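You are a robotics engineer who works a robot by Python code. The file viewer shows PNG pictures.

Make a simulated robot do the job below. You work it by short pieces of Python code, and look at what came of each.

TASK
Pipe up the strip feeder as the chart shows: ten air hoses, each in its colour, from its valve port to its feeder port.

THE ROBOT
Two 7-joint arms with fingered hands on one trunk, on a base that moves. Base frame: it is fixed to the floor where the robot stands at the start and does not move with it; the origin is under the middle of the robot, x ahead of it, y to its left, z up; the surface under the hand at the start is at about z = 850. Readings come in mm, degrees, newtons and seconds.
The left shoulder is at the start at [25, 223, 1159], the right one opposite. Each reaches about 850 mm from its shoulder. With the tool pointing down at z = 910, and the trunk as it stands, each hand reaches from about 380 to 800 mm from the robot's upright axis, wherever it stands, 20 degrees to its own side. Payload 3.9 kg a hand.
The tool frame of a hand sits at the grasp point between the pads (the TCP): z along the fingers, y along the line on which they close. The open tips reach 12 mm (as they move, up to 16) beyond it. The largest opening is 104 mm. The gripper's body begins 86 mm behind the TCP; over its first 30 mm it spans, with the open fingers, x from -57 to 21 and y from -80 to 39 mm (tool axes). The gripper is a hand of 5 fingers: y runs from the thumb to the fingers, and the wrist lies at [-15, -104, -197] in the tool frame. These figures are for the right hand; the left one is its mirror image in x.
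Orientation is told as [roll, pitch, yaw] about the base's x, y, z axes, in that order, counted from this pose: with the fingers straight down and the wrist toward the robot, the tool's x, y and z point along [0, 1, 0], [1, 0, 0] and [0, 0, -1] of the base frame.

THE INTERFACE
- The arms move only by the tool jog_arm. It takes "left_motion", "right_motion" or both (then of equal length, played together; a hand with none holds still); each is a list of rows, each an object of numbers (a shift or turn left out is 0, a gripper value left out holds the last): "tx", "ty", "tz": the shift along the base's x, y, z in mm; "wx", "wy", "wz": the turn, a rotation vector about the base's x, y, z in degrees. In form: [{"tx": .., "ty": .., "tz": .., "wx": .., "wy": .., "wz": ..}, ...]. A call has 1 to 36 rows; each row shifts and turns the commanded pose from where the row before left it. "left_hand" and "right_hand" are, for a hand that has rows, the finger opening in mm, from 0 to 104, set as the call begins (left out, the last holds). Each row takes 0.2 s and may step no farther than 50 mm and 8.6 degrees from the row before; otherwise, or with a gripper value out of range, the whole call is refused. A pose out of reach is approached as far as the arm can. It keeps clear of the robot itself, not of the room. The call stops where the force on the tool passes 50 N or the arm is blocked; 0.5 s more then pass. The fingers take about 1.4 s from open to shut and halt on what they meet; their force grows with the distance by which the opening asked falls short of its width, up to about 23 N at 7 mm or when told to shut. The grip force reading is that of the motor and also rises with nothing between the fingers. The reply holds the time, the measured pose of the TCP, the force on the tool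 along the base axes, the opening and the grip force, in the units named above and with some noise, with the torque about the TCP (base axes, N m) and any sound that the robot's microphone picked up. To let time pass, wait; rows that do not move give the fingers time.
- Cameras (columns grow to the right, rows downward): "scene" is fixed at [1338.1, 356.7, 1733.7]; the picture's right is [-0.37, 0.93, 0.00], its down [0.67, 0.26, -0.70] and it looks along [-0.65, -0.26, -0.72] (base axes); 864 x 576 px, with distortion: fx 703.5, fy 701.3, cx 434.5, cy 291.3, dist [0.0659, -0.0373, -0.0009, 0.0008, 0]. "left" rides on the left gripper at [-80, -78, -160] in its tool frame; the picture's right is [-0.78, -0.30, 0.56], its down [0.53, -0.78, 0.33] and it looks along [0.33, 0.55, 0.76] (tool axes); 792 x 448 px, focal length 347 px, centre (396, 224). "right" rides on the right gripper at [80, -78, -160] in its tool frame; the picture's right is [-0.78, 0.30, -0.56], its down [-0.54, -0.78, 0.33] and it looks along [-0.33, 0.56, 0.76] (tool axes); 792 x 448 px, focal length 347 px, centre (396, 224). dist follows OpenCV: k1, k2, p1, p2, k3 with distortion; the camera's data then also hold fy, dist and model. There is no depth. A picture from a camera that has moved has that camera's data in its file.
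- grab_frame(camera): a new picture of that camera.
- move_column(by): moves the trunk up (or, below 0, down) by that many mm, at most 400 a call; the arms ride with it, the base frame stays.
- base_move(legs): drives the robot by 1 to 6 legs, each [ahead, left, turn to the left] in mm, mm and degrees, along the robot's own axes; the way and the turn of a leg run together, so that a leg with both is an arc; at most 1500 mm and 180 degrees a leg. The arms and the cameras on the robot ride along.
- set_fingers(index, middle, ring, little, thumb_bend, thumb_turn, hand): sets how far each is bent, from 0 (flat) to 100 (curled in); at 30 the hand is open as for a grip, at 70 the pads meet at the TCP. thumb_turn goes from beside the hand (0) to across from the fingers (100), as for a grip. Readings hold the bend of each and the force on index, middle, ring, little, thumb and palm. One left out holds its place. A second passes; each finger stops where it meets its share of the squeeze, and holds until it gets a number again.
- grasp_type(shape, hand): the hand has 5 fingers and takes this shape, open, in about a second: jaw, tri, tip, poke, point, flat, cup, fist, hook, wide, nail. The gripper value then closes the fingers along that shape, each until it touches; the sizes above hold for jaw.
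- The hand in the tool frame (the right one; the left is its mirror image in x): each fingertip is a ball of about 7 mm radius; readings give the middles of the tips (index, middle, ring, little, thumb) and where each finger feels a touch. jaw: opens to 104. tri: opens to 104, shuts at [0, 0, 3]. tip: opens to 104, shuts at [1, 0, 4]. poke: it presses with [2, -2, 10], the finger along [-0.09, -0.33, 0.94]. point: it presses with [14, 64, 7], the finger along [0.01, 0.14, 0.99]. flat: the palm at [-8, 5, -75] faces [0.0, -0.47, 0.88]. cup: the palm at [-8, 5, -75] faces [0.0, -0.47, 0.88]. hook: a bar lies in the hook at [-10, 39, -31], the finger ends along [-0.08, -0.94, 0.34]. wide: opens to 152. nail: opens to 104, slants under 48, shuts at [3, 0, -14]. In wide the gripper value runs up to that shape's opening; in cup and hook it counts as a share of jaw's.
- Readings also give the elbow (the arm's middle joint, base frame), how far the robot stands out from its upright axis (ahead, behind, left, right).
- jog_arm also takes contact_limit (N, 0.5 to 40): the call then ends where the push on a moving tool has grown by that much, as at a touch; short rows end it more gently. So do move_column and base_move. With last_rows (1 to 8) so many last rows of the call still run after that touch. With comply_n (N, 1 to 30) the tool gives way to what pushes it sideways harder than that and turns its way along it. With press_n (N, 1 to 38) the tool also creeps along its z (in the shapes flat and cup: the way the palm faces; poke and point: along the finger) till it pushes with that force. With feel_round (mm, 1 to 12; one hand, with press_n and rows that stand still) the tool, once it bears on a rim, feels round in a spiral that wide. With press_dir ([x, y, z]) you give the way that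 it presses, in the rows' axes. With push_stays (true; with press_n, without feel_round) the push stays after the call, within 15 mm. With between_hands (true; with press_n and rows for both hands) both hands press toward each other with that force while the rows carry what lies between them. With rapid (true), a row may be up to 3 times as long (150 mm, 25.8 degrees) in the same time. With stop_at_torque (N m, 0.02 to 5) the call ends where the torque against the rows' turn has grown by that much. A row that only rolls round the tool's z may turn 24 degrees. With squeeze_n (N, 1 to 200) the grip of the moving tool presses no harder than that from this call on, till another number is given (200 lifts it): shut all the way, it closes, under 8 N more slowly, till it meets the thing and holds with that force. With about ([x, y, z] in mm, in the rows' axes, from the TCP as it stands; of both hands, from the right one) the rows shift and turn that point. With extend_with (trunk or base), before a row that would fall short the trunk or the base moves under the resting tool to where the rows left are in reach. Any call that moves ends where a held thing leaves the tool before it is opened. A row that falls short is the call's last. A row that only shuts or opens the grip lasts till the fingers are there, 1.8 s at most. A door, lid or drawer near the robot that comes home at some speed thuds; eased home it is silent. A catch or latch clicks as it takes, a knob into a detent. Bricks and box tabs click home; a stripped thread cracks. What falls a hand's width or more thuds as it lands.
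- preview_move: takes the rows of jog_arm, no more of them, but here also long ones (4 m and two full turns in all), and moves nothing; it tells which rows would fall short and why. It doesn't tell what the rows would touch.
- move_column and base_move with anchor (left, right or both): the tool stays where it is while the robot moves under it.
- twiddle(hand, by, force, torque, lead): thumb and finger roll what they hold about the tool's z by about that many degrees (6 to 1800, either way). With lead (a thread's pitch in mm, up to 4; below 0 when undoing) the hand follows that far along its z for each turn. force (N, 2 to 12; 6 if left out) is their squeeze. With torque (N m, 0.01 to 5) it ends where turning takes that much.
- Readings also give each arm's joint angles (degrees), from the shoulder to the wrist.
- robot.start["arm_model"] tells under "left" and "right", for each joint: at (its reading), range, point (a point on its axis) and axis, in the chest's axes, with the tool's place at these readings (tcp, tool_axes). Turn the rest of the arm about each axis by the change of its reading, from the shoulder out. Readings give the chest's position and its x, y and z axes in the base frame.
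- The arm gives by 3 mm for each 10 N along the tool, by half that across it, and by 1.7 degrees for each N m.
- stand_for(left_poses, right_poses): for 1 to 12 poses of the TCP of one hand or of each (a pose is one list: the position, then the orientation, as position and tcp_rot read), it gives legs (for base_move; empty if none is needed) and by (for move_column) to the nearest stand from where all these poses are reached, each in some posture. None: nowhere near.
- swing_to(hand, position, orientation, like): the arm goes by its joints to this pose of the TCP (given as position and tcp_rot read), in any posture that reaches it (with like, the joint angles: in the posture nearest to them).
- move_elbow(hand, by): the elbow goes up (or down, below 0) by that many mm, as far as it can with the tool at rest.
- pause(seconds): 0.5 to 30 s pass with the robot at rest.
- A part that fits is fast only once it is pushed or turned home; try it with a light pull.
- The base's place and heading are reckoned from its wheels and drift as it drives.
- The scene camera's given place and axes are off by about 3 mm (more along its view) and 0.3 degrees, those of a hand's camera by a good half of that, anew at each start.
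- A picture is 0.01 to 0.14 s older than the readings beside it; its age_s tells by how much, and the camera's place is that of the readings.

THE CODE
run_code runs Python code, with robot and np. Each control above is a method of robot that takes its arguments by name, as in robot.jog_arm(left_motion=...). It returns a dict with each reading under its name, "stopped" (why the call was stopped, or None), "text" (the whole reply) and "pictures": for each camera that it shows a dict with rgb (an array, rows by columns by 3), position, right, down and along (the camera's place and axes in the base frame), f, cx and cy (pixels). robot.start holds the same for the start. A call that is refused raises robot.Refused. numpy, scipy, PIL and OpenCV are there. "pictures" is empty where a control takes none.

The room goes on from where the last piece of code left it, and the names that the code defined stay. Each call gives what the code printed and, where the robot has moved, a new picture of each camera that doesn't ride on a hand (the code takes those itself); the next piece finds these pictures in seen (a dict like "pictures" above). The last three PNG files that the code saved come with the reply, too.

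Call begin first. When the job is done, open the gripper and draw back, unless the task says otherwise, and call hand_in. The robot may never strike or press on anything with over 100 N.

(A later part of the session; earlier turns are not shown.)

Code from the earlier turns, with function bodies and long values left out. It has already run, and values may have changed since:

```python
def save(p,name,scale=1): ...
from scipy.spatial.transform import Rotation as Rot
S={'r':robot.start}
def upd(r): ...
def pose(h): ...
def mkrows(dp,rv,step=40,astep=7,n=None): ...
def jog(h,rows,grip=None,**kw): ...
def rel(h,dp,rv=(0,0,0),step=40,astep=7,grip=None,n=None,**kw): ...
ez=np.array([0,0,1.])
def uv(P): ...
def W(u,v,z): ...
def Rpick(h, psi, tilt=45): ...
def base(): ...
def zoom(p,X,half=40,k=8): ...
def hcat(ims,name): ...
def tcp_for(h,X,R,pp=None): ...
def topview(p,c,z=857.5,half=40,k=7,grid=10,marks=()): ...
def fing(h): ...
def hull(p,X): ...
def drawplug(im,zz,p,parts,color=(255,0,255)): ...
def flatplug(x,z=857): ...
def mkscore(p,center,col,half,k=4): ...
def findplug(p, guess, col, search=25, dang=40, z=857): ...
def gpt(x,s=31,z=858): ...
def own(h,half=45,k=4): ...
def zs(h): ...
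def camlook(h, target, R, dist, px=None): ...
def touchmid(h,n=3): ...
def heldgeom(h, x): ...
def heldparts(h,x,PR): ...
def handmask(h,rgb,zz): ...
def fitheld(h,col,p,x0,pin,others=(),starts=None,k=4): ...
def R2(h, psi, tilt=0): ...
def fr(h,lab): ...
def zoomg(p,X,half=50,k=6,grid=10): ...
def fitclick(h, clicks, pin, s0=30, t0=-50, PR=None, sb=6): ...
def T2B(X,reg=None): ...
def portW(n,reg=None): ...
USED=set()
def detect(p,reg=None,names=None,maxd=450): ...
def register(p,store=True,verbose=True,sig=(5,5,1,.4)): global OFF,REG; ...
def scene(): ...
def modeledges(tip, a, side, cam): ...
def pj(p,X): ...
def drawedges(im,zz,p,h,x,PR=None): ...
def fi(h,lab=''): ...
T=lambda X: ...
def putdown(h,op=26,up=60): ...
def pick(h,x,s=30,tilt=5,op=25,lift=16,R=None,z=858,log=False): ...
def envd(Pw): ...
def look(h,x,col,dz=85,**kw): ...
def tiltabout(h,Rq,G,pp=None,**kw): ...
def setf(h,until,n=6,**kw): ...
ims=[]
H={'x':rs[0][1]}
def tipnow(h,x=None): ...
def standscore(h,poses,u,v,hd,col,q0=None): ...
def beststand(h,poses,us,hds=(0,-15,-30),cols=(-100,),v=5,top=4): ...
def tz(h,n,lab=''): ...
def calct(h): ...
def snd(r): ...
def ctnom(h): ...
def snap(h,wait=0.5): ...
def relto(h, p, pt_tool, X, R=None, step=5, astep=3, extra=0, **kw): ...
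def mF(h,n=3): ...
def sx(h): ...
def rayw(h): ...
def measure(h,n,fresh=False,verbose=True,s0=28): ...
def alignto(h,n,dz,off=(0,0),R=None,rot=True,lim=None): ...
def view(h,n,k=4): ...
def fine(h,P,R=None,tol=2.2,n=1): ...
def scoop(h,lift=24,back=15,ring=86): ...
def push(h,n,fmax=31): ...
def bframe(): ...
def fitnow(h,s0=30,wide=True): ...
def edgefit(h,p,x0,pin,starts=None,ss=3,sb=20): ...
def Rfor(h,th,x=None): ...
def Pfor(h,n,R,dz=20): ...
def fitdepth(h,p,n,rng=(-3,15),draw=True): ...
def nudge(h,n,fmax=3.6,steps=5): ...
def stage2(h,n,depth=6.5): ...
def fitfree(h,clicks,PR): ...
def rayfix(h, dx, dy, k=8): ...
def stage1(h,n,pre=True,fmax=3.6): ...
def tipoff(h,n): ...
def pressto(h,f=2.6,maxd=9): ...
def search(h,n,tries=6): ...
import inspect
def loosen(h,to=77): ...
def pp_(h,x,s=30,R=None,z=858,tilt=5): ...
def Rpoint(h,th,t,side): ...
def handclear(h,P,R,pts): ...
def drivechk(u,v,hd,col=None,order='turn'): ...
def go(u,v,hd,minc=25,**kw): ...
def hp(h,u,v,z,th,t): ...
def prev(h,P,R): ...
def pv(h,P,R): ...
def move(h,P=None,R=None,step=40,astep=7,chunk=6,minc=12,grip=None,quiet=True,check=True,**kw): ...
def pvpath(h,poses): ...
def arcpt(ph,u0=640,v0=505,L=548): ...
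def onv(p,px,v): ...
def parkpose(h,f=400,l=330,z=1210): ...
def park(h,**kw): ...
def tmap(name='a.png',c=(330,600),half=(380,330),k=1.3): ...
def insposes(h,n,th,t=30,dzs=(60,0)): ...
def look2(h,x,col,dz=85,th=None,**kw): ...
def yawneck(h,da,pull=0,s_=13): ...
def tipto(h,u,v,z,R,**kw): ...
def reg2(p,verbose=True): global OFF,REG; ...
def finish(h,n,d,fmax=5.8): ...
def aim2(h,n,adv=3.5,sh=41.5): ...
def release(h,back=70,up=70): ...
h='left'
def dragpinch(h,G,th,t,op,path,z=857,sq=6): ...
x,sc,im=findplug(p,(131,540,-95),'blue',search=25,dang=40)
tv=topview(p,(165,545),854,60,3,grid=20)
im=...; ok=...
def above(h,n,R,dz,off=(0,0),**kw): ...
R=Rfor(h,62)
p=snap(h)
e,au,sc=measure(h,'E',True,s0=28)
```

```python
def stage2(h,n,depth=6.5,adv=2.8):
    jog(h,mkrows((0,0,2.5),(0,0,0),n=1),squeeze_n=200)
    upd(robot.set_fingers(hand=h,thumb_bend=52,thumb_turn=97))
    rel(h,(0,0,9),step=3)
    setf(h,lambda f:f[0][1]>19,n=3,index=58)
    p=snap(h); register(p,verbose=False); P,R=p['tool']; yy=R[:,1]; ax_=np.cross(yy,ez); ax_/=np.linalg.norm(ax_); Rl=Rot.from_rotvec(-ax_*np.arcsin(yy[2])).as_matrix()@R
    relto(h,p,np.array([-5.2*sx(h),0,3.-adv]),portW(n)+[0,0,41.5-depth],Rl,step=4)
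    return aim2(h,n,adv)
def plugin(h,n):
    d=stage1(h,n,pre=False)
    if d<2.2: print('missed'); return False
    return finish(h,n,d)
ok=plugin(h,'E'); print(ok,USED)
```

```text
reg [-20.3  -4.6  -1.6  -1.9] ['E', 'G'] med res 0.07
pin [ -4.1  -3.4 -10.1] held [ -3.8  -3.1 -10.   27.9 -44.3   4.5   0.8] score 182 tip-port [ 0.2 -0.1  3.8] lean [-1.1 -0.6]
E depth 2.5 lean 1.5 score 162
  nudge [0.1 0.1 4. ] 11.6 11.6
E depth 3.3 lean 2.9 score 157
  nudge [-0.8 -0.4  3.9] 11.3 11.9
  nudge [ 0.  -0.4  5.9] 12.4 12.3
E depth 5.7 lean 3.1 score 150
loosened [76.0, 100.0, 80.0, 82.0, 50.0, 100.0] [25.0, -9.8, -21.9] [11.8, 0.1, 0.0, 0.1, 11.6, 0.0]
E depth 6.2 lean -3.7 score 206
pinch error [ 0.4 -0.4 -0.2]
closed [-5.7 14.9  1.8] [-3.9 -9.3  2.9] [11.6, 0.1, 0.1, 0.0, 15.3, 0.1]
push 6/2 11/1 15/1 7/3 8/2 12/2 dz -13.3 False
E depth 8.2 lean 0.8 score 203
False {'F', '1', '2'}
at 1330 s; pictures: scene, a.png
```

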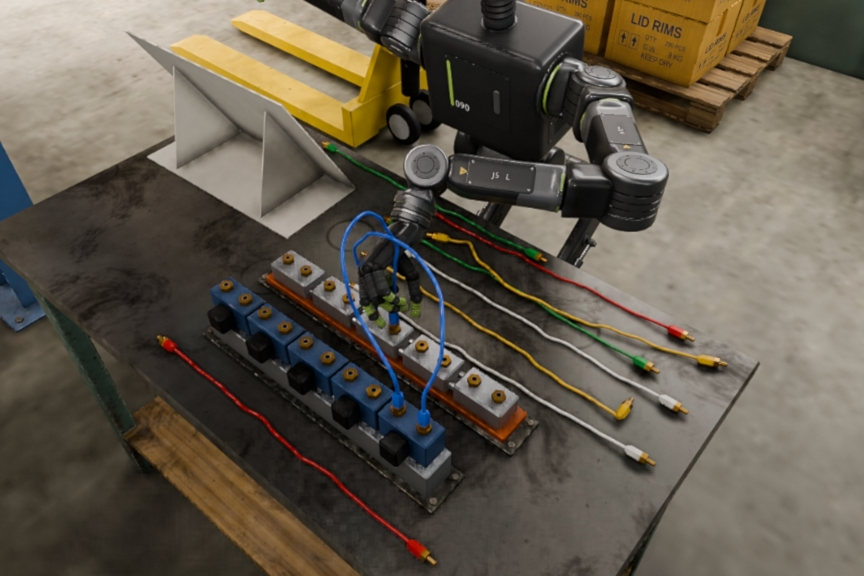

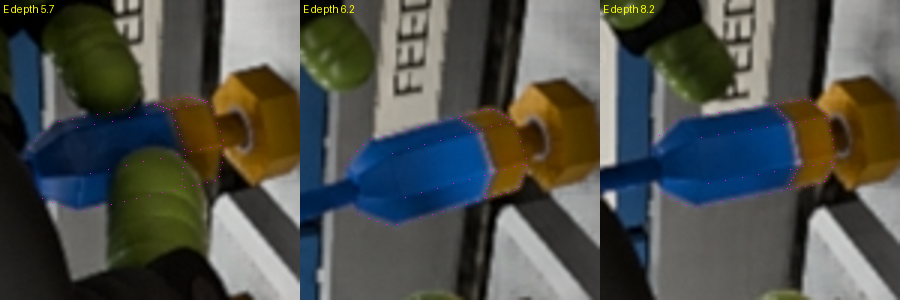

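```python
def aim2(h,n,adv=2.8,sh=None):
    sh=SH[h] if sh is None else sh
    p=snap(h); register(p,verbose=False); d,im=fitdepth(h,p,n); P,R=p['tool']
    e=uv(P+R@np.array([-5.2*sx(h),0,3.-adv])-portW(n))-[0,0,sh-d]; print('pinch error',e)
    if np.linalg.norm(e)>0.8 and np.linalg.norm(e)<14: jog(h,mkrows(-W(*e),(0,0,0),3)+[{}])
    return d,im
SH={'left':44.0,'right':42.0}
aim2(h,'E'); aim2(h,'E')
ok=push(h,'E'); p=snap(h); register(p,verbose=False); d3,im=fitdepth(h,p,'E'); im.save('a.png')
```

```text
E depth 8.1 lean 0.9 score 204
pinch error [  4.8  -3.9 -11.6]
E depth 7.7 lean 0.4 score 209
pinch error [-0.2  0.4 -0.9]
closed [-7.3 12.4  1.6] [-2.9 -6.2  2.7] [9.3, 0.1, 0.1, 0.0, 15.0, 0.0]
['heard: snap']
push 8/4 12/2 17/2 19/1 16/1 dz -5.3 True
E depth 14.3 lean 0.7 score 220
at 1353 s; pictures: scene, a.png
```

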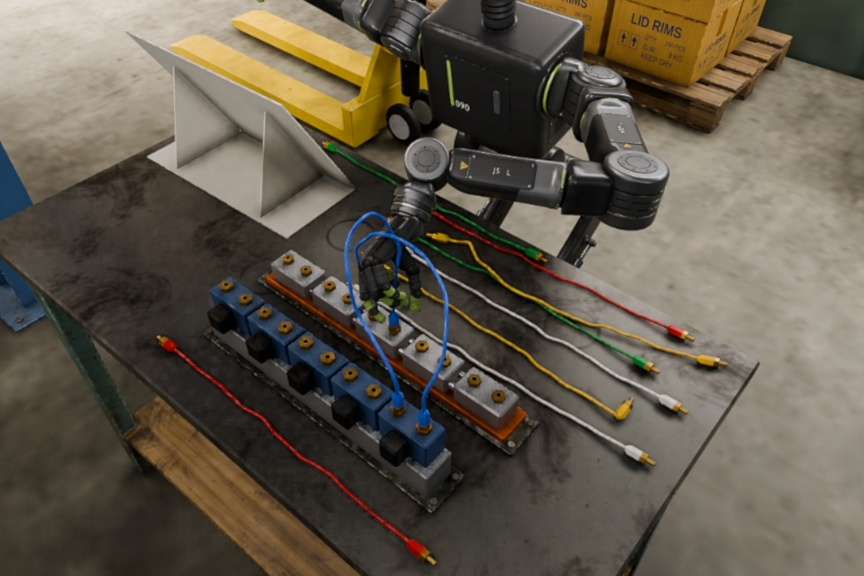

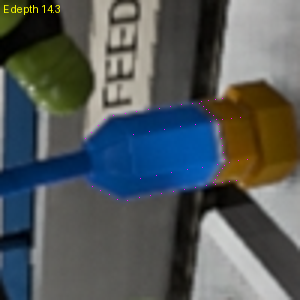

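```python
release(h,back=65,up=5); q0=scene()
r=rel(h,W(-10,-130,10),step=12,contact_limit=4); P,R=pose(h); move(h,P+W(60,-30,60),Rpick(h,75,10)); upd(robot.grasp_type(shape='nail',hand=h)); jog(h,[{}]*3,grip=25)
p=snap(h); save(p,'b.png'); park(h); q=tmap(c=(330,560),half=(380,280),k=1.4)
```

```text
at 1378 s; pictures: scene, b.png, a.png
```

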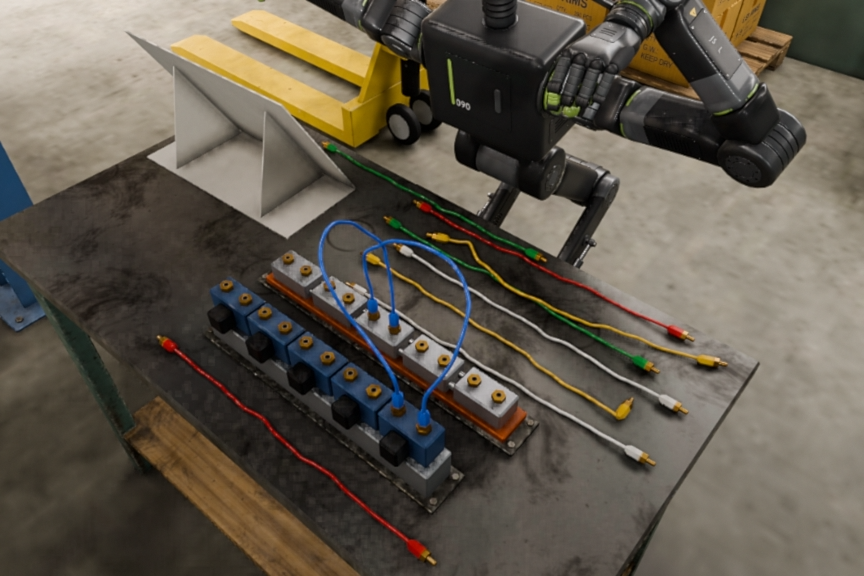

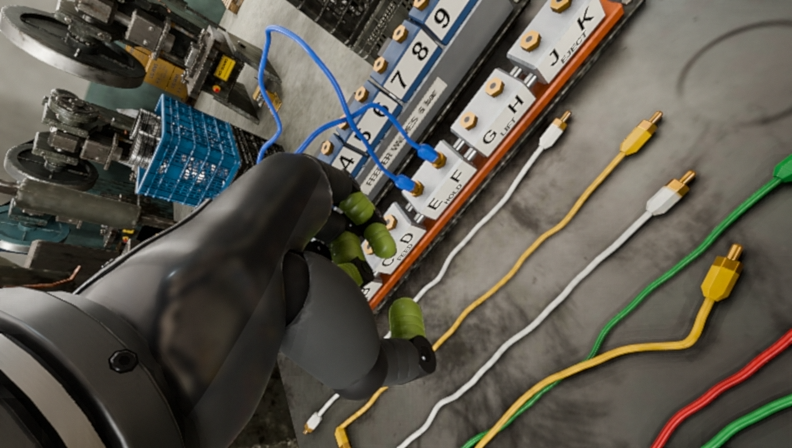

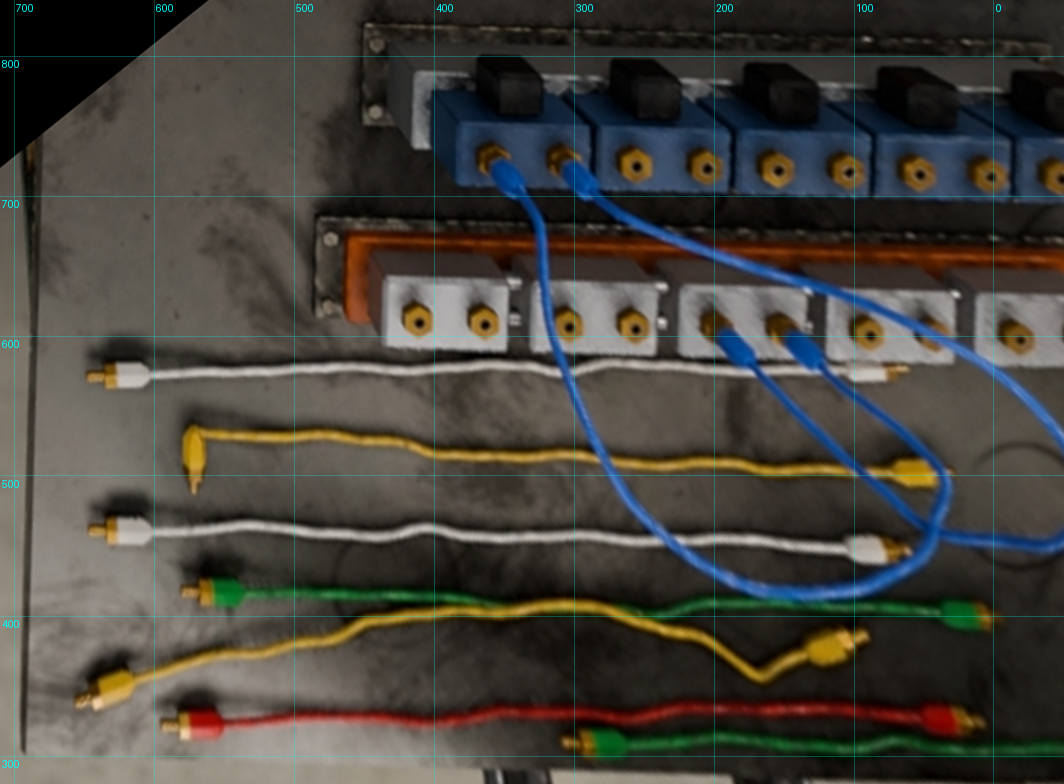

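```python
def getplug(h,guess,col,s=28.5,yaw=0,pull=0,shift=(0,0),back=10,search=25,minsc=280,dang=40):
    if S['r'][h+'_shape']!='nail': upd(robot.grasp_type(shape='nail',hand=h))
    jog(h,[{}]*2,grip=25,squeeze_n=200)
    x,sc,im=look2(h,guess,col,search=search,dang=dang); reg2(S['lastp'],verbose=False) if False else None; print('plug',x,round(sc)); H['xp']=x
    if sc<minsc: im.save('a.png'); save(S['lastp'],'b.png'); return False
    if not pick(h,x,s=s,lift=11): im.save('a.png'); save(snap(h),'b.png'); return False
    if yaw:
        ov=np.sign(yaw)*min(20,abs(yaw)*0.3); yawneck(h,yaw+ov,pull*0.4); yawneck(h,-ov,pull*0.6)
    elif pull: yawneck(h,0,pull)
    if np.any(shift): rel(h,W(shift[0],shift[1],0),step=8)
    ok=scoop(h,lift=26,back=back); im2=fitnow(h,s); hcat([im,im2],'a.png'); return ok
h='right'
poses=[hp(h,620,571,945,-90,0),hp(h,620,571,858,-90,5)]+insposes(h,'D',-68,42)
b=beststand(h,poses,(300,400,500),hds=(0,15,30),v=5,top=3)
go(b[1],5,b[2])
move(h,*hp(h,600,540,1080,-88,0))
ok=getplug(h,(648,571,90),'white'); print(ok)
```

```text
(np.float64(21.2), 500, 15, -100, array([ 122.,   57., -111.,  110., -133.,   82., -145.]))
(np.float64(18.2), 300, 30, -100, array([ 126.,   44., -117.,  107., -125.,   95., -127.]))
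(np.float64(18.1), 400, 15, -100, array([ 124.,   39., -115.,  104., -127.,   85., -134.]))
drive clearance (74, 'right', 'tcp', 'chart') (81, 'left', 'tcp', 'press')
base u,v [503.2   7.4] head -4.1
plug [649.9 571.8  91.7] 624
  idx [  2.9  10.3 -13.4] mid [ -8.3  -3.  -58.3] thumb [  2.2 -13.4 -15. ] touch [[0.9, 5.6, -11.3], None, None, None, [1.4, -8.0, -11.4]] ff [20.2, 0.0, 0.1, 0.1, 21.5, 0.0] w 7.9 F [0.4, 0.1, -0.4] pos [616.4 572.4 853.7]
scooped [9.5, 0.1, 0.1, 0.1, 10.9, 0.1] [[0.7, 4.9, -8.4], None, None, None, [1.9, -10.3, -10.8]]
pin [ 1.1 -2.8 -9.4] [(70, [1.0, -1.0, -10.0, 23.0, -73.0, -3.0, 39.0]), (69, [-0.0, -7.0, -8.0, 28.0, -42.0, 4.0, 29.0]), (69, [-0.0, -7.0, -8.0, 28.0, -42.0, 5.0, 28.0])]
True
at 1419 s; pictures: scene, a.png
```

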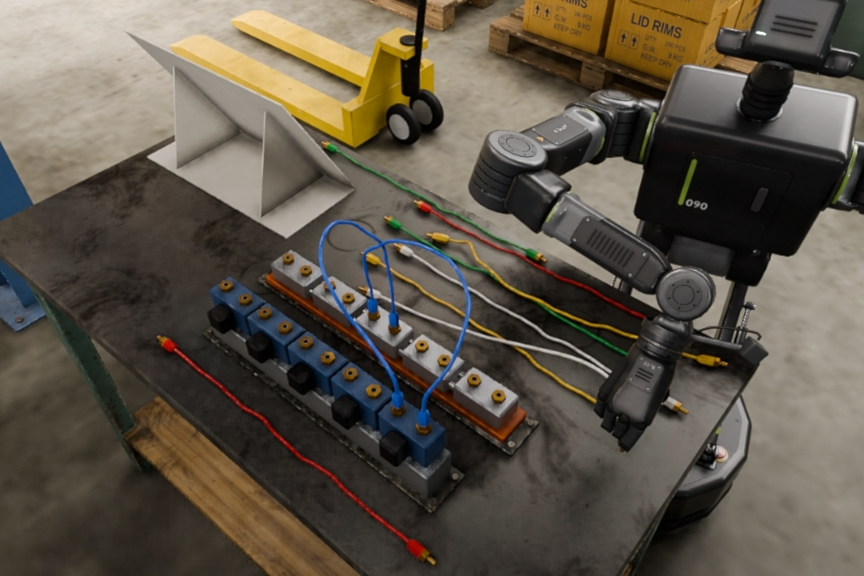

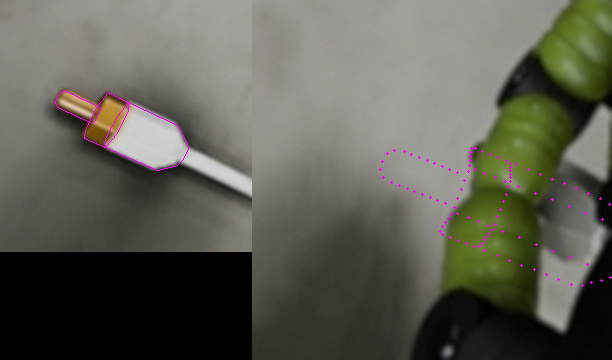

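```python
fi(h); upd(robot.set_fingers(hand=h,index=55,thumb_bend=45,thumb_turn=97)); fi(h)
p=snap(h); q=scene(); hcat([zoom(p,(400,280),70,4)[0],zoom(q,pose(h)[0],40,6)[0]],'a.png'); print(uv(pose(h)[0]))
```

```text
[78.0, 100.0, 86.0, 87.0, 100.0, 100.0] idx [  5.1   3.6 -16.6] mid [ -8.3  -3.  -58.3] th [  3.8  -8.7 -16.4] ff [0.0, 0.1, 0.1, 0.0, 0.0, 0.0] None None
 [73.0, 100.0, 86.0, 87.0, 45.0, 100.0] idx [ 5.6  9.7 -7.8] mid [ -8.3  -3.  -58.3] th [  7.6 -33.7   0.5] ff [0.2, 0.0, 0.1, 0.0, 0.1, 0.1] None None
[605.7 571.3 880. ]
at 1421 s; pictures: scene, a.png
```

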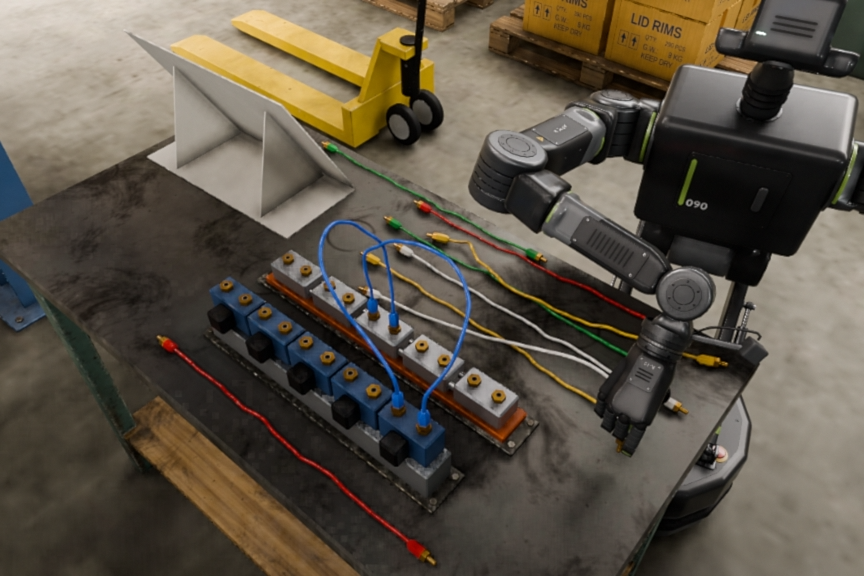

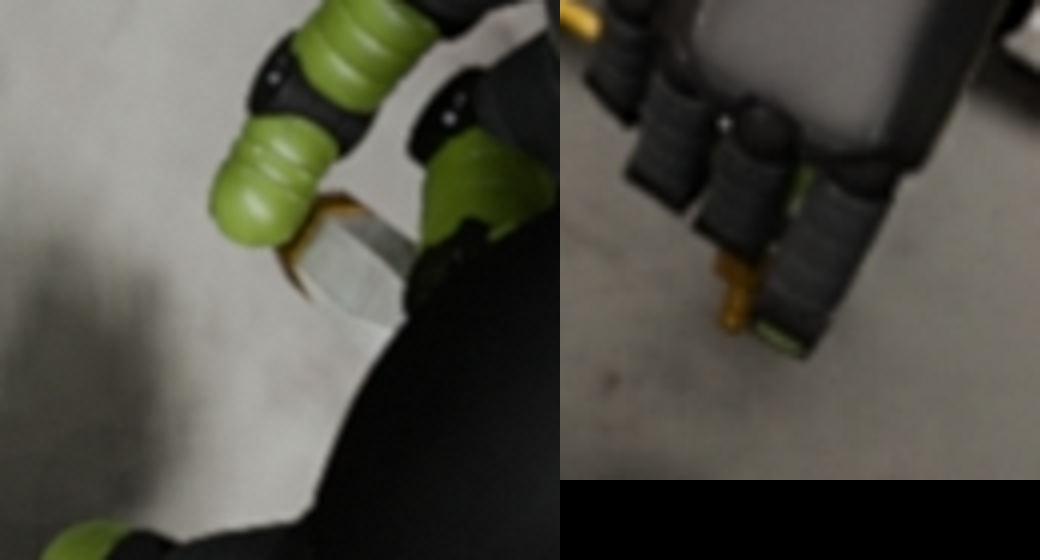

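```python
rel(h,W(15,0,-2),step=5)
setf(h,lambda f:f[2][1]>20,ring=50,little=50,index=50); rel(h,W(0,0,60),step=10)
upd(robot.grasp_type(shape='nail',hand=h)); jog(h,[{}]*3,grip=25,squeeze_n=200)
move(h,*hp(h,600,560,960,-90,0)); p=snap(h); save(p,'b.png')
x,sc,im=findplug(p,(630,590,60),'white',search=40,dang=70); print(x,sc); hcat([im,topview(p,(590,575),854,80,2.5,grid=20)],'a.png')
```

```text
[679.9 557.9  75.8] 591.8346654517811
at 1432 s; pictures: scene, b.png, a.png
```

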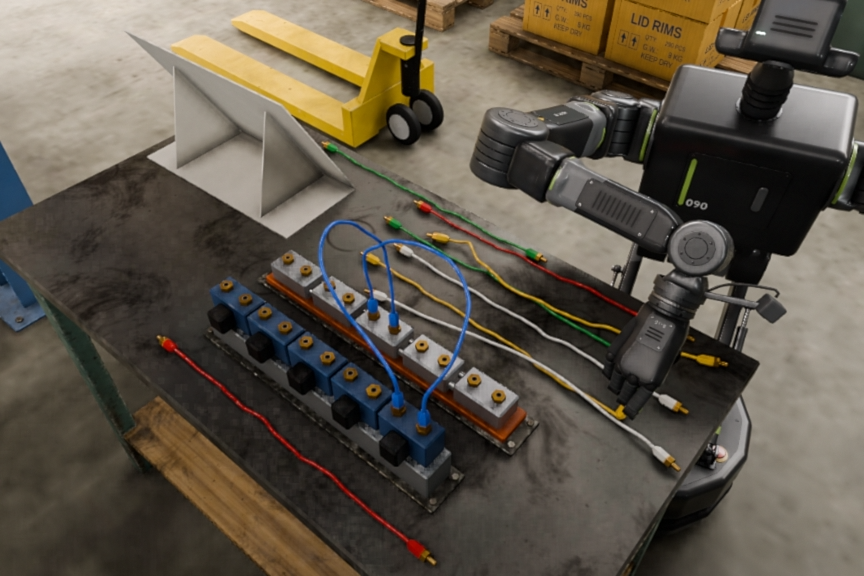

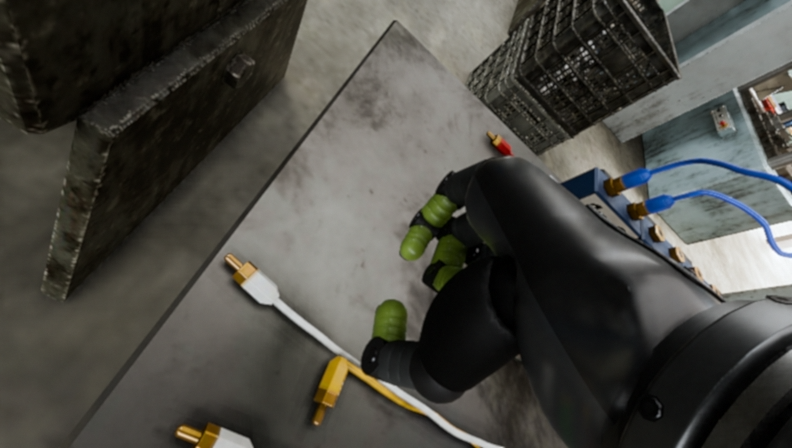

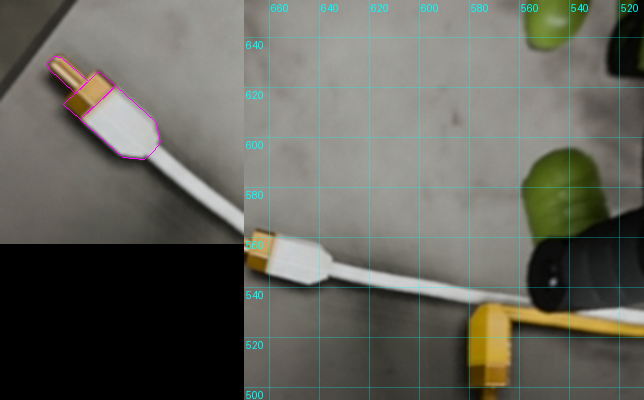

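```python
def tl(h,lab):
    t,dv=touchmid(h,2) if S['r'].get(h+'_touch') and S['r'][h+'_touch'][0] is not None and S['r'][h+'_touch'][4] is not None else (np.zeros(3),np.zeros(3))
    r=S['r']; print(lab,'touch',t,'gap',dv,'ff',r[h+'_finger forces'],'ring',r[h+'_fingertips'][2],r[h+'_bend'])
    ims.append(zoom(snap(h,0),(415,275) if h=='left' else (376,275),50,2)[0]); return t
ims=[]
ok=pick(h,x,s=29,lift=11); tl(h,'pick')
P,R=pose(h); y=R[:,1].copy(); y[2]=0; y/=np.linalg.norm(y); Rv=np.array([np.cross(y,-ez),y,-ez]).T
move(h,P+[0,0,26]+Rv[:,0]*sx(h)*10,Rv,step=10); tl(h,'up')
setf(h,lambda f:f[2][1]>14,ring=50,little=50); tl(h,'50')
setf(h,lambda f:f[2][2]>-5,n=3,ring=62,little=62); tl(h,'62')
setf(h,lambda f:f[2][1]<-4,n=3,ring=77,little=77); tl(h,'77')
jog(h,[{}]*4,squeeze_n=13); tl(h,'sq13')
for rg in (80,82):
    upd(robot.set_fingers(hand=h,ring=rg,little=rg+1)); tl(h,str(rg))
hcat(ims,'a.png')
```

```text
idx [  3.8  10.3 -12.8] mid [ -8.   -1.8 -58.1] thumb [  3.5 -12.9 -14.6] touch [[1.9, 5.7, -11.4], None, None, None, [1.2, -7.8, -12.6]] ff [19.8, 0.0, 0.1, 0.0, 20.8, 0.0] w 6.5 F [-0.3, -0.4, -0.5] pos [649.9 548.3 853. ]
pick touch [  1.6  -1.5 -11.8] gap [ 0.2 13.6  1.2] ff [19.8, 0.0, 0.1, 0.1, 20.6, 0.0] ring [-24.9, -3.7, -64.7] [74.0, 100.0, 100.0, 100.0, 50.0, 100.0]
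up touch [  2.1  -1.1 -11.4] gap [-0.5 14.   1.6] ff [19.8, 0.0, 0.1, 0.0, 20.6, 0.0] ring [-24.9, -3.7, -64.7] [74.0, 100.0, 100.0, 100.0, 50.0, 100.0]
50 touch [  3.2  -1.2 -11.7] gap [-0.4 12.9  0.7] ff [19.3, 0.0, 0.1, 0.0, 20.6, 0.0] ring [-27.6, 19.9, -11.6] [75.0, 100.0, 67.0, 73.0, 50.0, 100.0]
62 touch [ 1.1  2.5 -8.2] gap [ 0.3 12.9  0.4] ff [24.3, 0.0, 0.0, 0.0, 25.7, 0.0] ring [-27.0, 17.5, 0.0] [73.0, 100.0, 62.0, 69.0, 100.0, 100.0]
77 touch [ 4.4 -1.5 -9.8] gap [-1.5 12.8  0.3] ff [20.2, 0.0, 0.1, 0.0, 21.8, 0.0] ring [-24.3, -4.7, -10.7] [75.0, 100.0, 76.0, 77.0, 50.0, 100.0]
sq13 touch [  4.1  -1.8 -10.5] gap [-1.6 13.7  1.3] ff [13.1, 0.0, 0.1, 0.0, 14.3, 0.1] ring [-25.4, -5.5, -10.8] [75.0, 100.0, 76.0, 77.0, 50.0, 100.0]
80 touch [  5.5  -2.6 -10.3] gap [-0.1 15.   1.2] ff [12.9, 0.1, 0.0, 0.1, 14.6, 0.0] ring [-24.6, -9.7, -16.3] [75.0, 100.0, 78.0, 80.0, 50.0, 100.0]
82 touch [ 0.3 -5.  -8.8] gap [-0.5 13.5 -2.2] ff [9.9, 0.1, 0.1, 0.1, 11.0, 0.0] ring [-24.6, -12.7, -20.7] [76.0, 100.0, 81.0, 82.0, 50.0, 100.0]
at 1457 s; pictures: scene, a.png
```

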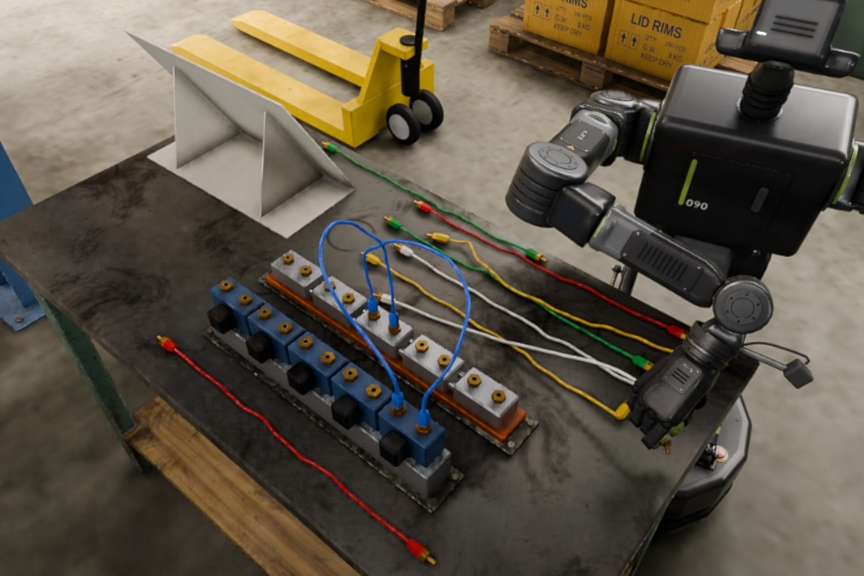

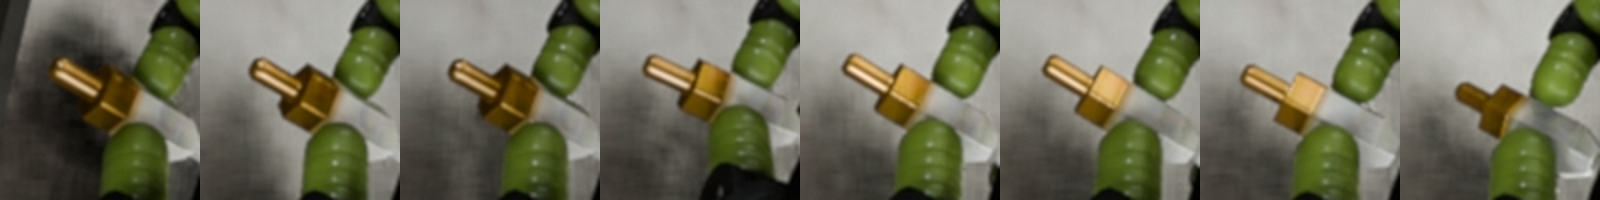

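```python
im=fitnow(h,29); fi(h); hcat([im,zoom(scene(),pose(h)[0],45,4)[0]],'a.png')
```

```text
pin [ 0.3 -5.  -9. ] [(193, [0.0, -5.0, -9.0, 30.0, -42.0, 17.0, 14.0]), (193, [0.0, -5.0, -9.0, 30.0, -42.0, 17.0, 14.0]), (193, [0.0, -5.0, -9.0, 30.0, -42.0, 17.0, 14.0])]
 [76.0, 100.0, 81.0, 82.0, 50.0, 100.0] idx [  3.7   7.2 -14.8] mid [ -7.9  -2.  -57.3] th [  4.7 -16.3 -13.3] ff [9.9, 0.0, 0.0, 0.0, 11.1, 0.1] [[0.4, 2.5, -10.7], None, None, None, [0.9, -10.8, -8.2]] None
at 1459 s; pictures: scene, a.png
```

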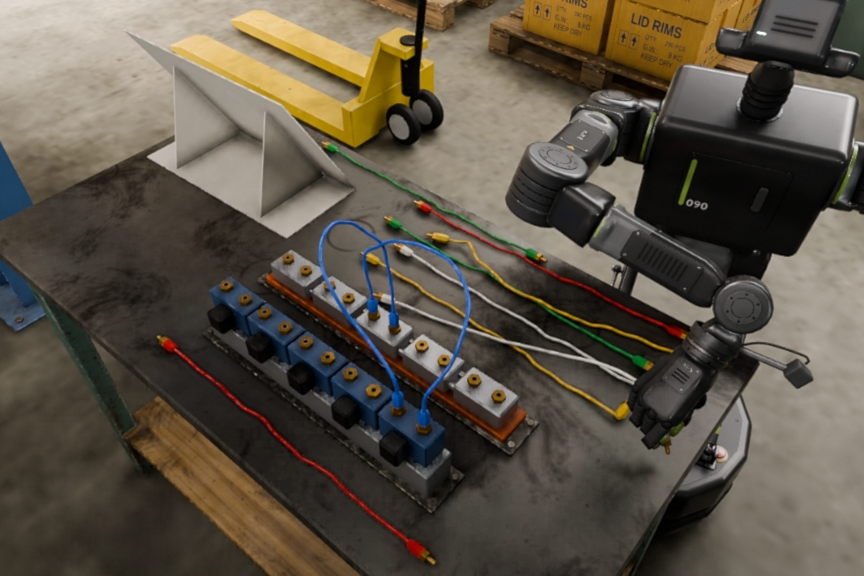

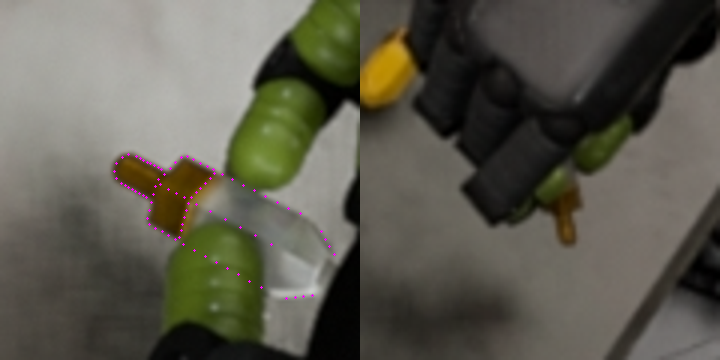

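```python
R=Rfor(h,-72)
tipto(h,560,540,980,Rpick(h,-90,20),step=20,astep=4); tipto(h,400,540,1040,R,step=20,astep=4); fi(h)
above(h,'D',R,45,(10,-70),step=15,check=False); above(h,'D',R,35,(0,0),step=10,check=False,contact_limit=4)
p=snap(h); reg2(p); e,au,sc=measure(h,'D',True,s0=30); fi(h)
if sc>140: alignto(h,'D',14,lim=3); measure(h,'D')
hcat(view(h,'D'),'a.png'); save(H['p'],'b.png')
```

```text
[76.0, 100.0, 81.0, 82.0, 50.0, 100.0] idx [  3.7   7.2 -14.8] mid [ -7.9  -2.  -57.3] th [  4.7 -16.3 -13.3] ff [9.9, 0.0, 0.0, 0.0, 11.0, 0.0] [[0.2, 2.4, -10.0], None, None, None, [0.9, -11.0, -8.1]] None
reg [-21.2 -10.4  -1.7  -2.3] ['3', 'B', 'C', 'D', 'G', 'H'] med res 0.09
reg [-21.2 -10.4  -1.8  -2.3] ['3', 'B', 'C', 'D', 'G', 'H'] med res 0.07
pin [ 0.8 -4.3 -8.1] held [  0.6  -5.   -7.6  29.4 -41.4  17.1  14.1] score 173 tip-port [-0.9  3.6 33.9] lean [-0.7  0.2]
 [76.0, 100.0, 81.0, 82.0, 50.0, 100.0] idx [  3.7   7.2 -14.8] mid [ -7.9  -2.  -57.3] th [  4.7 -16.3 -13.3] ff [9.6, 0.0, 0.0, 0.0, 10.7, 0.0] [[-0.2, 2.1, -9.7], None, None, None, [0.8, -11.1, -6.9]] None
reg [-19.7 -10.2  -2.2  -2.2] ['B', 'C', 'D', 'G'] med res 0.16
pin [ 0.8 -4.3 -8.1] held [  0.8  -5.2  -7.6  29.3 -42.   18.1  12.7] score 171 tip-port [ 0.7 -0.8 13.9] lean [1.  0.4]
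at 1476 s; pictures: scene, a.png, b.png
```

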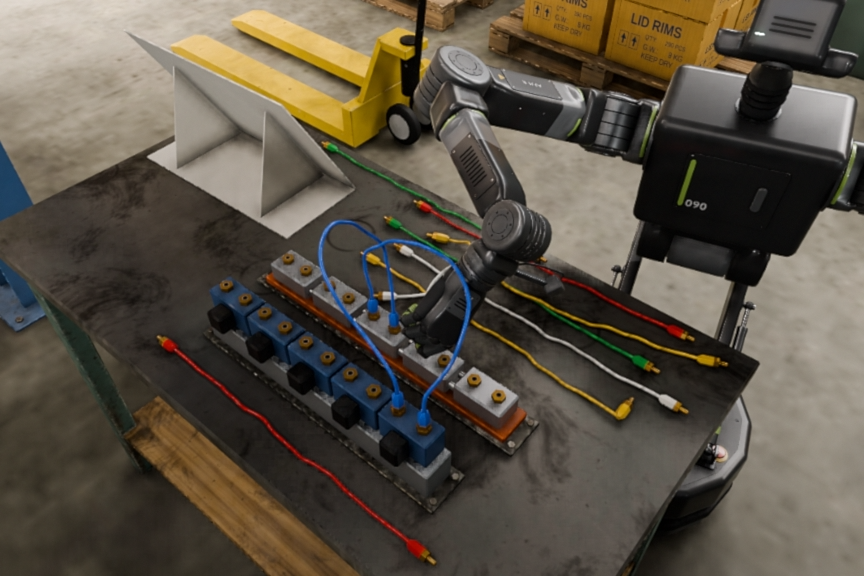

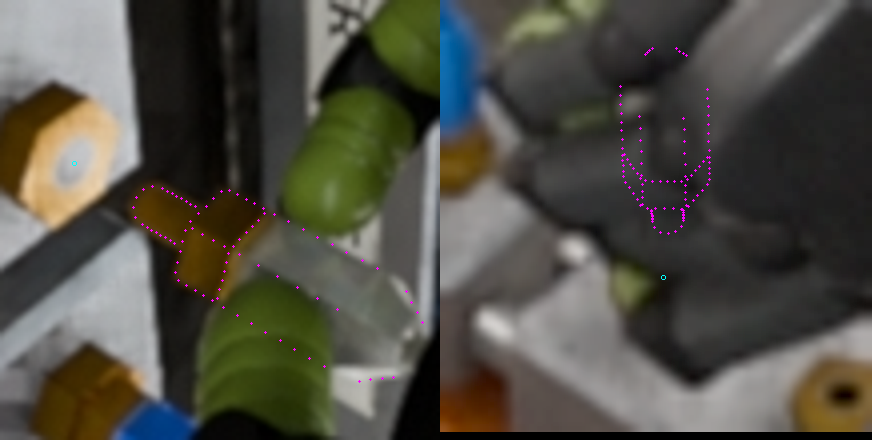

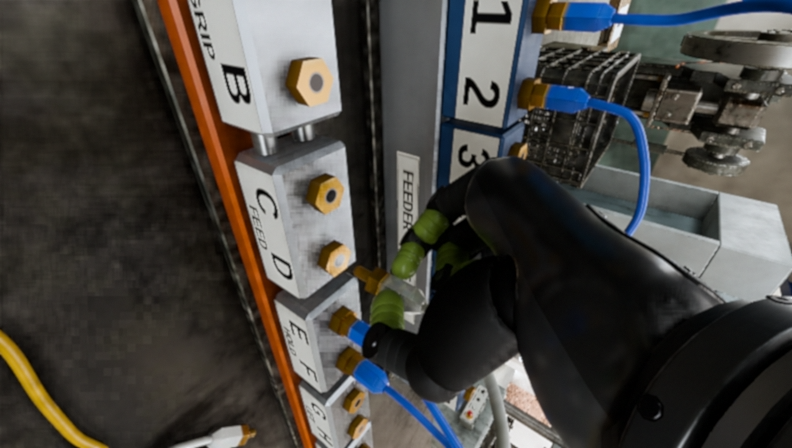

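```python
def seat(h,n,tries=3):
    sh=SH[h]; adv=2.8
    for k in range(tries):
        ok=push(h,n); p=snap(h)
        if not ok and S['r'][h+'_fingertips'][0][1]<16: upd(robot.set_fingers(hand=h,index=57,thumb_bend=54,thumb_turn=98)); p=snap(h)
        register(p,verbose=False); d,im=fitdepth(h,p,n)
        if ok or d>12.8 or d<3 or k==tries-1: break
        if H.get('wclose',20)>22: sh+=2
        elif H.get('wclose',20)<14: adv+=1.5; sh-=1
        aim2(h,n,adv,sh); aim2(h,n,adv,sh)
    return ok,d,im
src=inspect.getsource(push).replace("print('closed',ft[0],ft[4],r[h+'_finger forces'])","H['wclose']=ft[0][1]-ft[4][1]; print('closed %.1f'%H['wclose'],r[h+'_finger forces'])")
exec(src)
def finish(h,n,d,fmax=5.8):
    ims=[]
    if d<6: d,im=nudge(h,n,fmax=fmax,steps=3); ims.append(im)
    if d<4: hcat(ims,'a.png'); print('too shallow'); return False
    loosen(h); d2,im=stage2(h,n,d); ims.append(im)
    if d2<3 or d2>12: hcat(ims,'a.png'); print('check plug'); return False
    ok,d3,im=seat(h,n); ims.append(im); hcat(ims,'a.png'); return ok and d3>12
ok=plugin(h,'D'); print(ok,USED)
```

```text
reg [-20.7 -10.   -2.2  -2.2] ['B', 'C', 'D', 'G'] med res 0.17
pin [ 0.8 -4.3 -8.1] held [  0.4  -4.8  -7.7  29.6 -39.9  17.4  11.7] score 164 tip-port [-0.1  1.1  4.6] lean [-2.1  0.1]
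reg [-21.   -9.4  -1.7  -2.2] ['3', 'B', 'C', 'G'] med res 0.25
pin [ 0.8 -4.3 -8.1] held [  0.5  -4.5  -7.8  29.7 -37.7  17.   14.4] score 172 tip-port [-2.1  0.3  3.6] lean [-2.3  0.3]
reg [-20.8 -10.6  -1.7  -2.3] ['B', 'C', 'D', 'G'] med res 0.20
pin [ 0.8 -4.3 -8.1] held [  0.3  -5.3  -7.5  29.9 -38.7  18.9  15.5] score 168 tip-port [0.6 0.4 5. ] lean [1.6 1.6]
STOPPED: stopped in row 8 (right hand): the force on the tool changed by as much as was asked; the commanded pose now lies on the row's line, as far along as the tool got
D depth 1.1 lean 2.4 score 139
missed
False {'F', '1', 'E', '2'}
at 1484 s; pictures: scene, a.png
```

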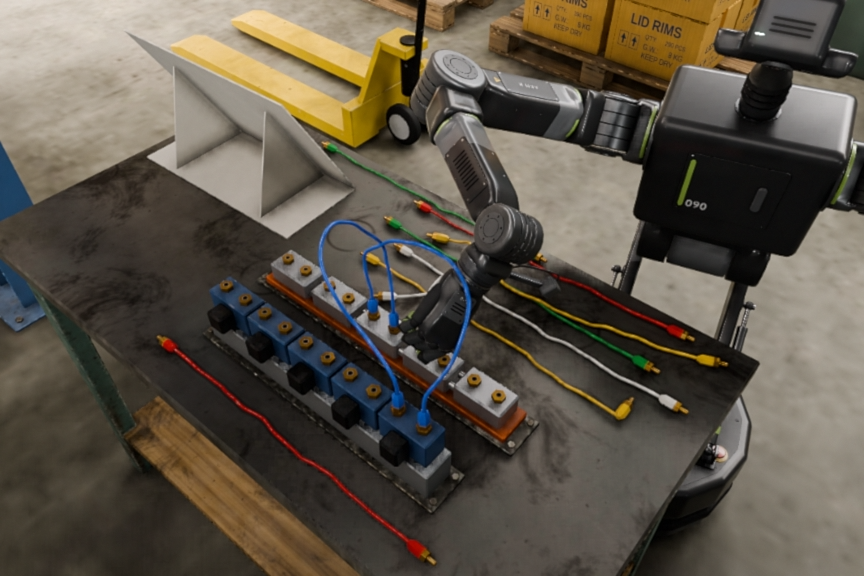

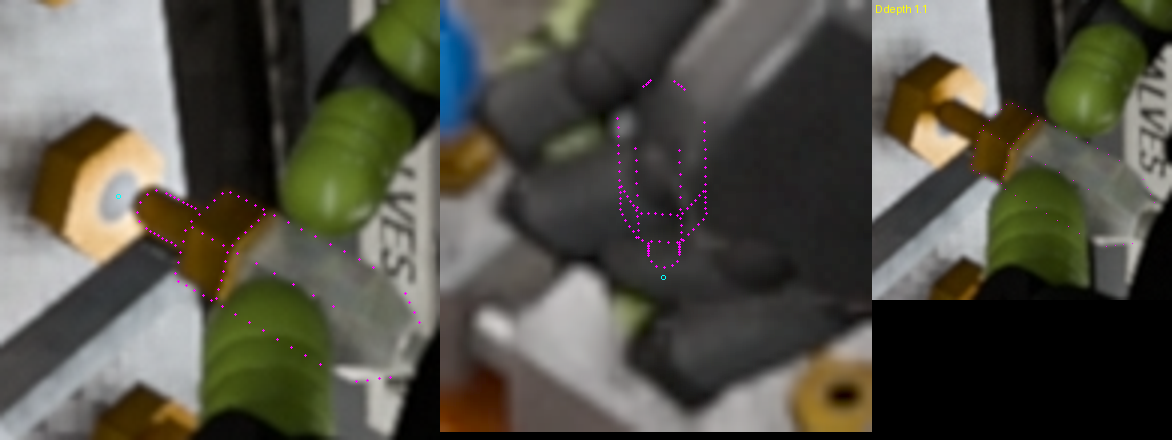

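```python
measure(h,'D',verbose=True); d,im=search(h,'D',tries=4); im.save('b.png')
if d>2.2: ok=finish(h,'D',d); print(ok)
```

```text
reg [-20.8 -10.2  -1.2  -2.1] ['3', 'B', 'C', 'D', 'G'] med res 0.18
pin [ 0.8 -4.3 -8.1] held [  0.6  -5.2  -7.5  28.9 -42.5  18.5  14.6] score 163 tip-port [ 2.4 -0.5 -1.1] lean [4.8 0. ]
D depth 2.7 lean 2.5 score 136
 try 0 moved [-3.1  1.2  0. ] down 7.5 [-1.1  0.4  4.1]
  nudge [-0.3  0.5  5. ] 11.3 12.9
  nudge [-0.4  0.9  6.6] 11.4 13.6
D depth 3.7 lean 3.6 score 128
too shallow
False
at 1494 s; pictures: scene, b.png, a.png
```

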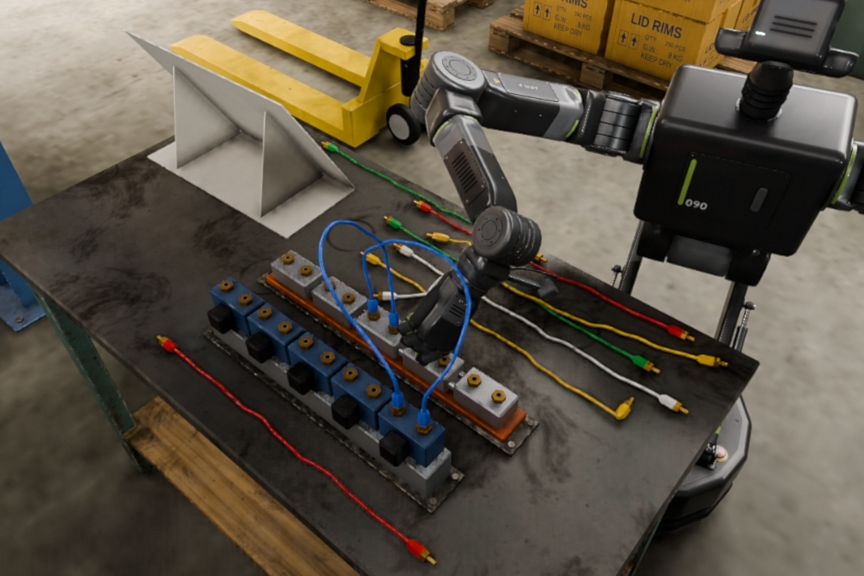

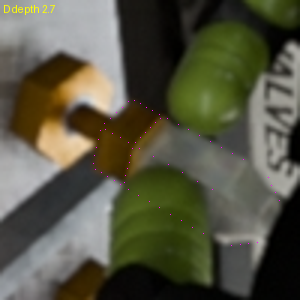

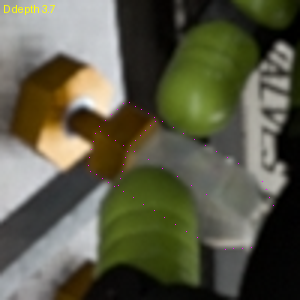

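```python
def upright(h,n,gain=0.8):
    e,au,sc=measure(h,n,verbose=True); P,R=H['p']['tool']; s=H['x'][3]
    d=W(au[0],au[1],0)*np.radians(1)*(s-3)*gain; print('shift',uv(d))
    jog(h,mkrows(d+[0,0,1.0],(0,0,0),n=1)+[{}]*3); return au
upright(h,'D'); au=upright(h,'D')
d,im=nudge(h,'D',fmax=6.5,steps=3); hcat([im]+view(h,'D')[:1],'a.png')
```

```text
reg [-21.9 -10.2  -1.6  -2.3] ['3', 'B', 'C', 'D', 'G'] med res 0.11
pin [ 0.8 -4.3 -8.1] held [  0.5  -5.5  -7.4  27.4 -31.1  21.8  18.1] score 166 tip-port [-4.1  2.7 -4.5] lean [-4.   6.8]
shift [-1.4  2.3  0. ]
reg [-21.1 -10.   -2.4  -2.2] ['3', 'B', 'C', 'D', 'G'] med res 0.14
pin [ 0.8 -4.3 -8.1] held [  0.5  -5.6  -7.4  27.7 -31.4  22.1  17.7] score 171 tip-port [-4.7  3.5 -4.7] lean [-3.7  7. ]
shift [-1.3  2.4  0. ]
  nudge [-3.   2.3  6.1] 10.7 14.8
  nudge [-1.9  1.1  8.6] 11.2 15.6
D depth 2.6 lean 2.6 score 125
at 1500 s; pictures: scene, a.png
```

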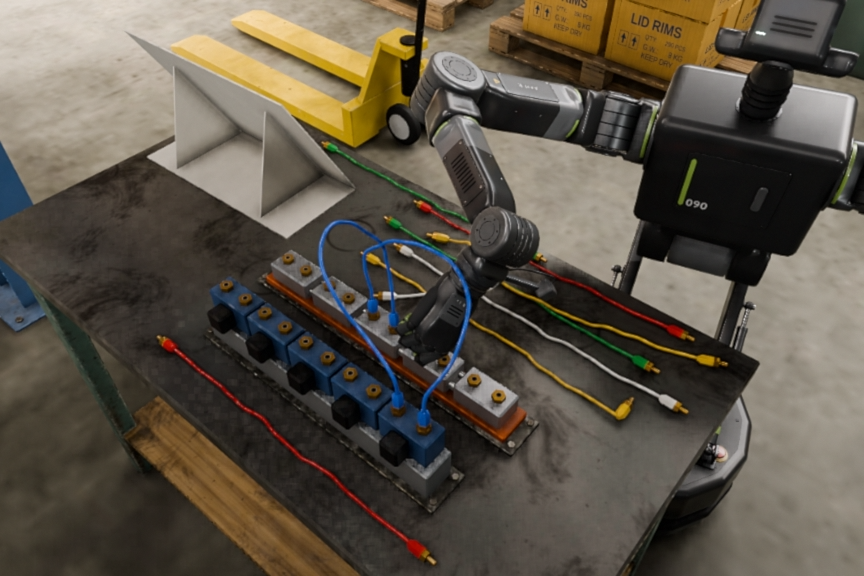

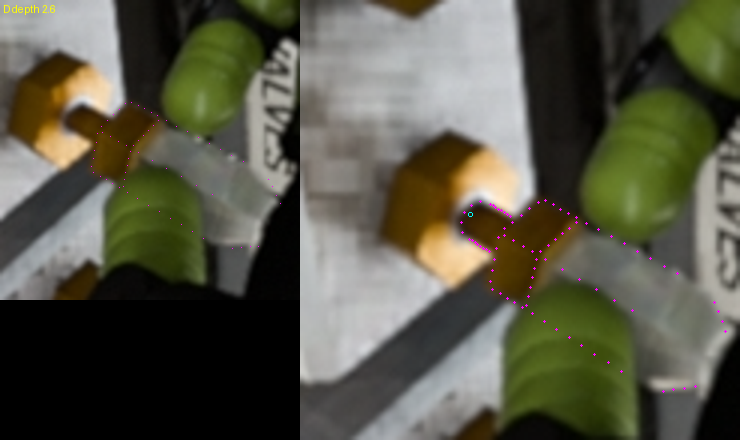

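```python
def unload(h,n=3,fz=3):
    for i in range(n):
        F=mF(h,3)-H['F0']
        if np.linalg.norm(F[:2])<0.8 and F[2]<fz+1.5: break
        jog(h,mkrows(np.r_[np.clip(F[:2]*0.6,-2,2),np.clip((F[2]-fz)*0.4,0,2)],(0,0,0),n=1)+[{}]*2)
    print('unloaded',F)
def rock(h,n,a=6,f=5):
    P,R=pose(h); ab=[float(c) for c in portW(n)-[0,0,3]-P]; z0=P[2]; out=[]
    wv=R@rayw(h); wv[2]=0; wv/=np.linalg.norm(wv); l=np.cross(ez,wv)
    for ax,s in ((l,1),(l,-1),(l,-1),(l,1),(wv,.7),(wv,-.7),(wv,-.7),(wv,.7)):
        P,R=pose(h); r=jog(h,mkrows((0,0,0),ax*a*s,astep=2)+[{}]*2,about=[float(c) for c in portW(n)-[0,0,3]-P],press_n=f,press_dir=[0,0,-1])
        p=snap(h,0); register(p,verbose=False); d,im=fitdepth(h,p,n); print('   ',np.array(r.get(h+'_mean force',r[h+'_force']))-H['F0'])
        if d>5.8 or r['stopped']: break
    return d,im
unload(h); d,im=rock(h,'D'); im.save('a.png'); fi(h)
```

```text
unloaded [0.6 1.6 3. ]
D depth 2.2 lean 3.2 score 129
    [-1.7  1.8  4.3]
D depth 3.5 lean 3.0 score 121
    [-1.7  0.2  5.2]
D depth 4.7 lean 3.7 score 126
    [-0.9  0.9  3.5]
D depth 5.5 lean 2.9 score 126
    [-1.1  2.4  4.4]
D depth 4.9 lean 6.3 score 121
    [-0.5  3.3  4.5]
D depth 12.0 lean 4.6 score 126
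    [-0.2  2.4  4.6]
 [77.0, 100.0, 81.0, 82.0, 50.0, 100.0] idx [  5.2   4.9 -16.8] mid [ -7.9  -2.  -57.3] th [  5.4 -15.6 -12.1] ff [11.3, 0.1, 0.0, 0.0, 13.3, 0.1] [[0.4, 0.5, -11.6], None, None, None, [2.0, -12.8, -6.5]] None
at 1511 s; pictures: scene, a.png
```

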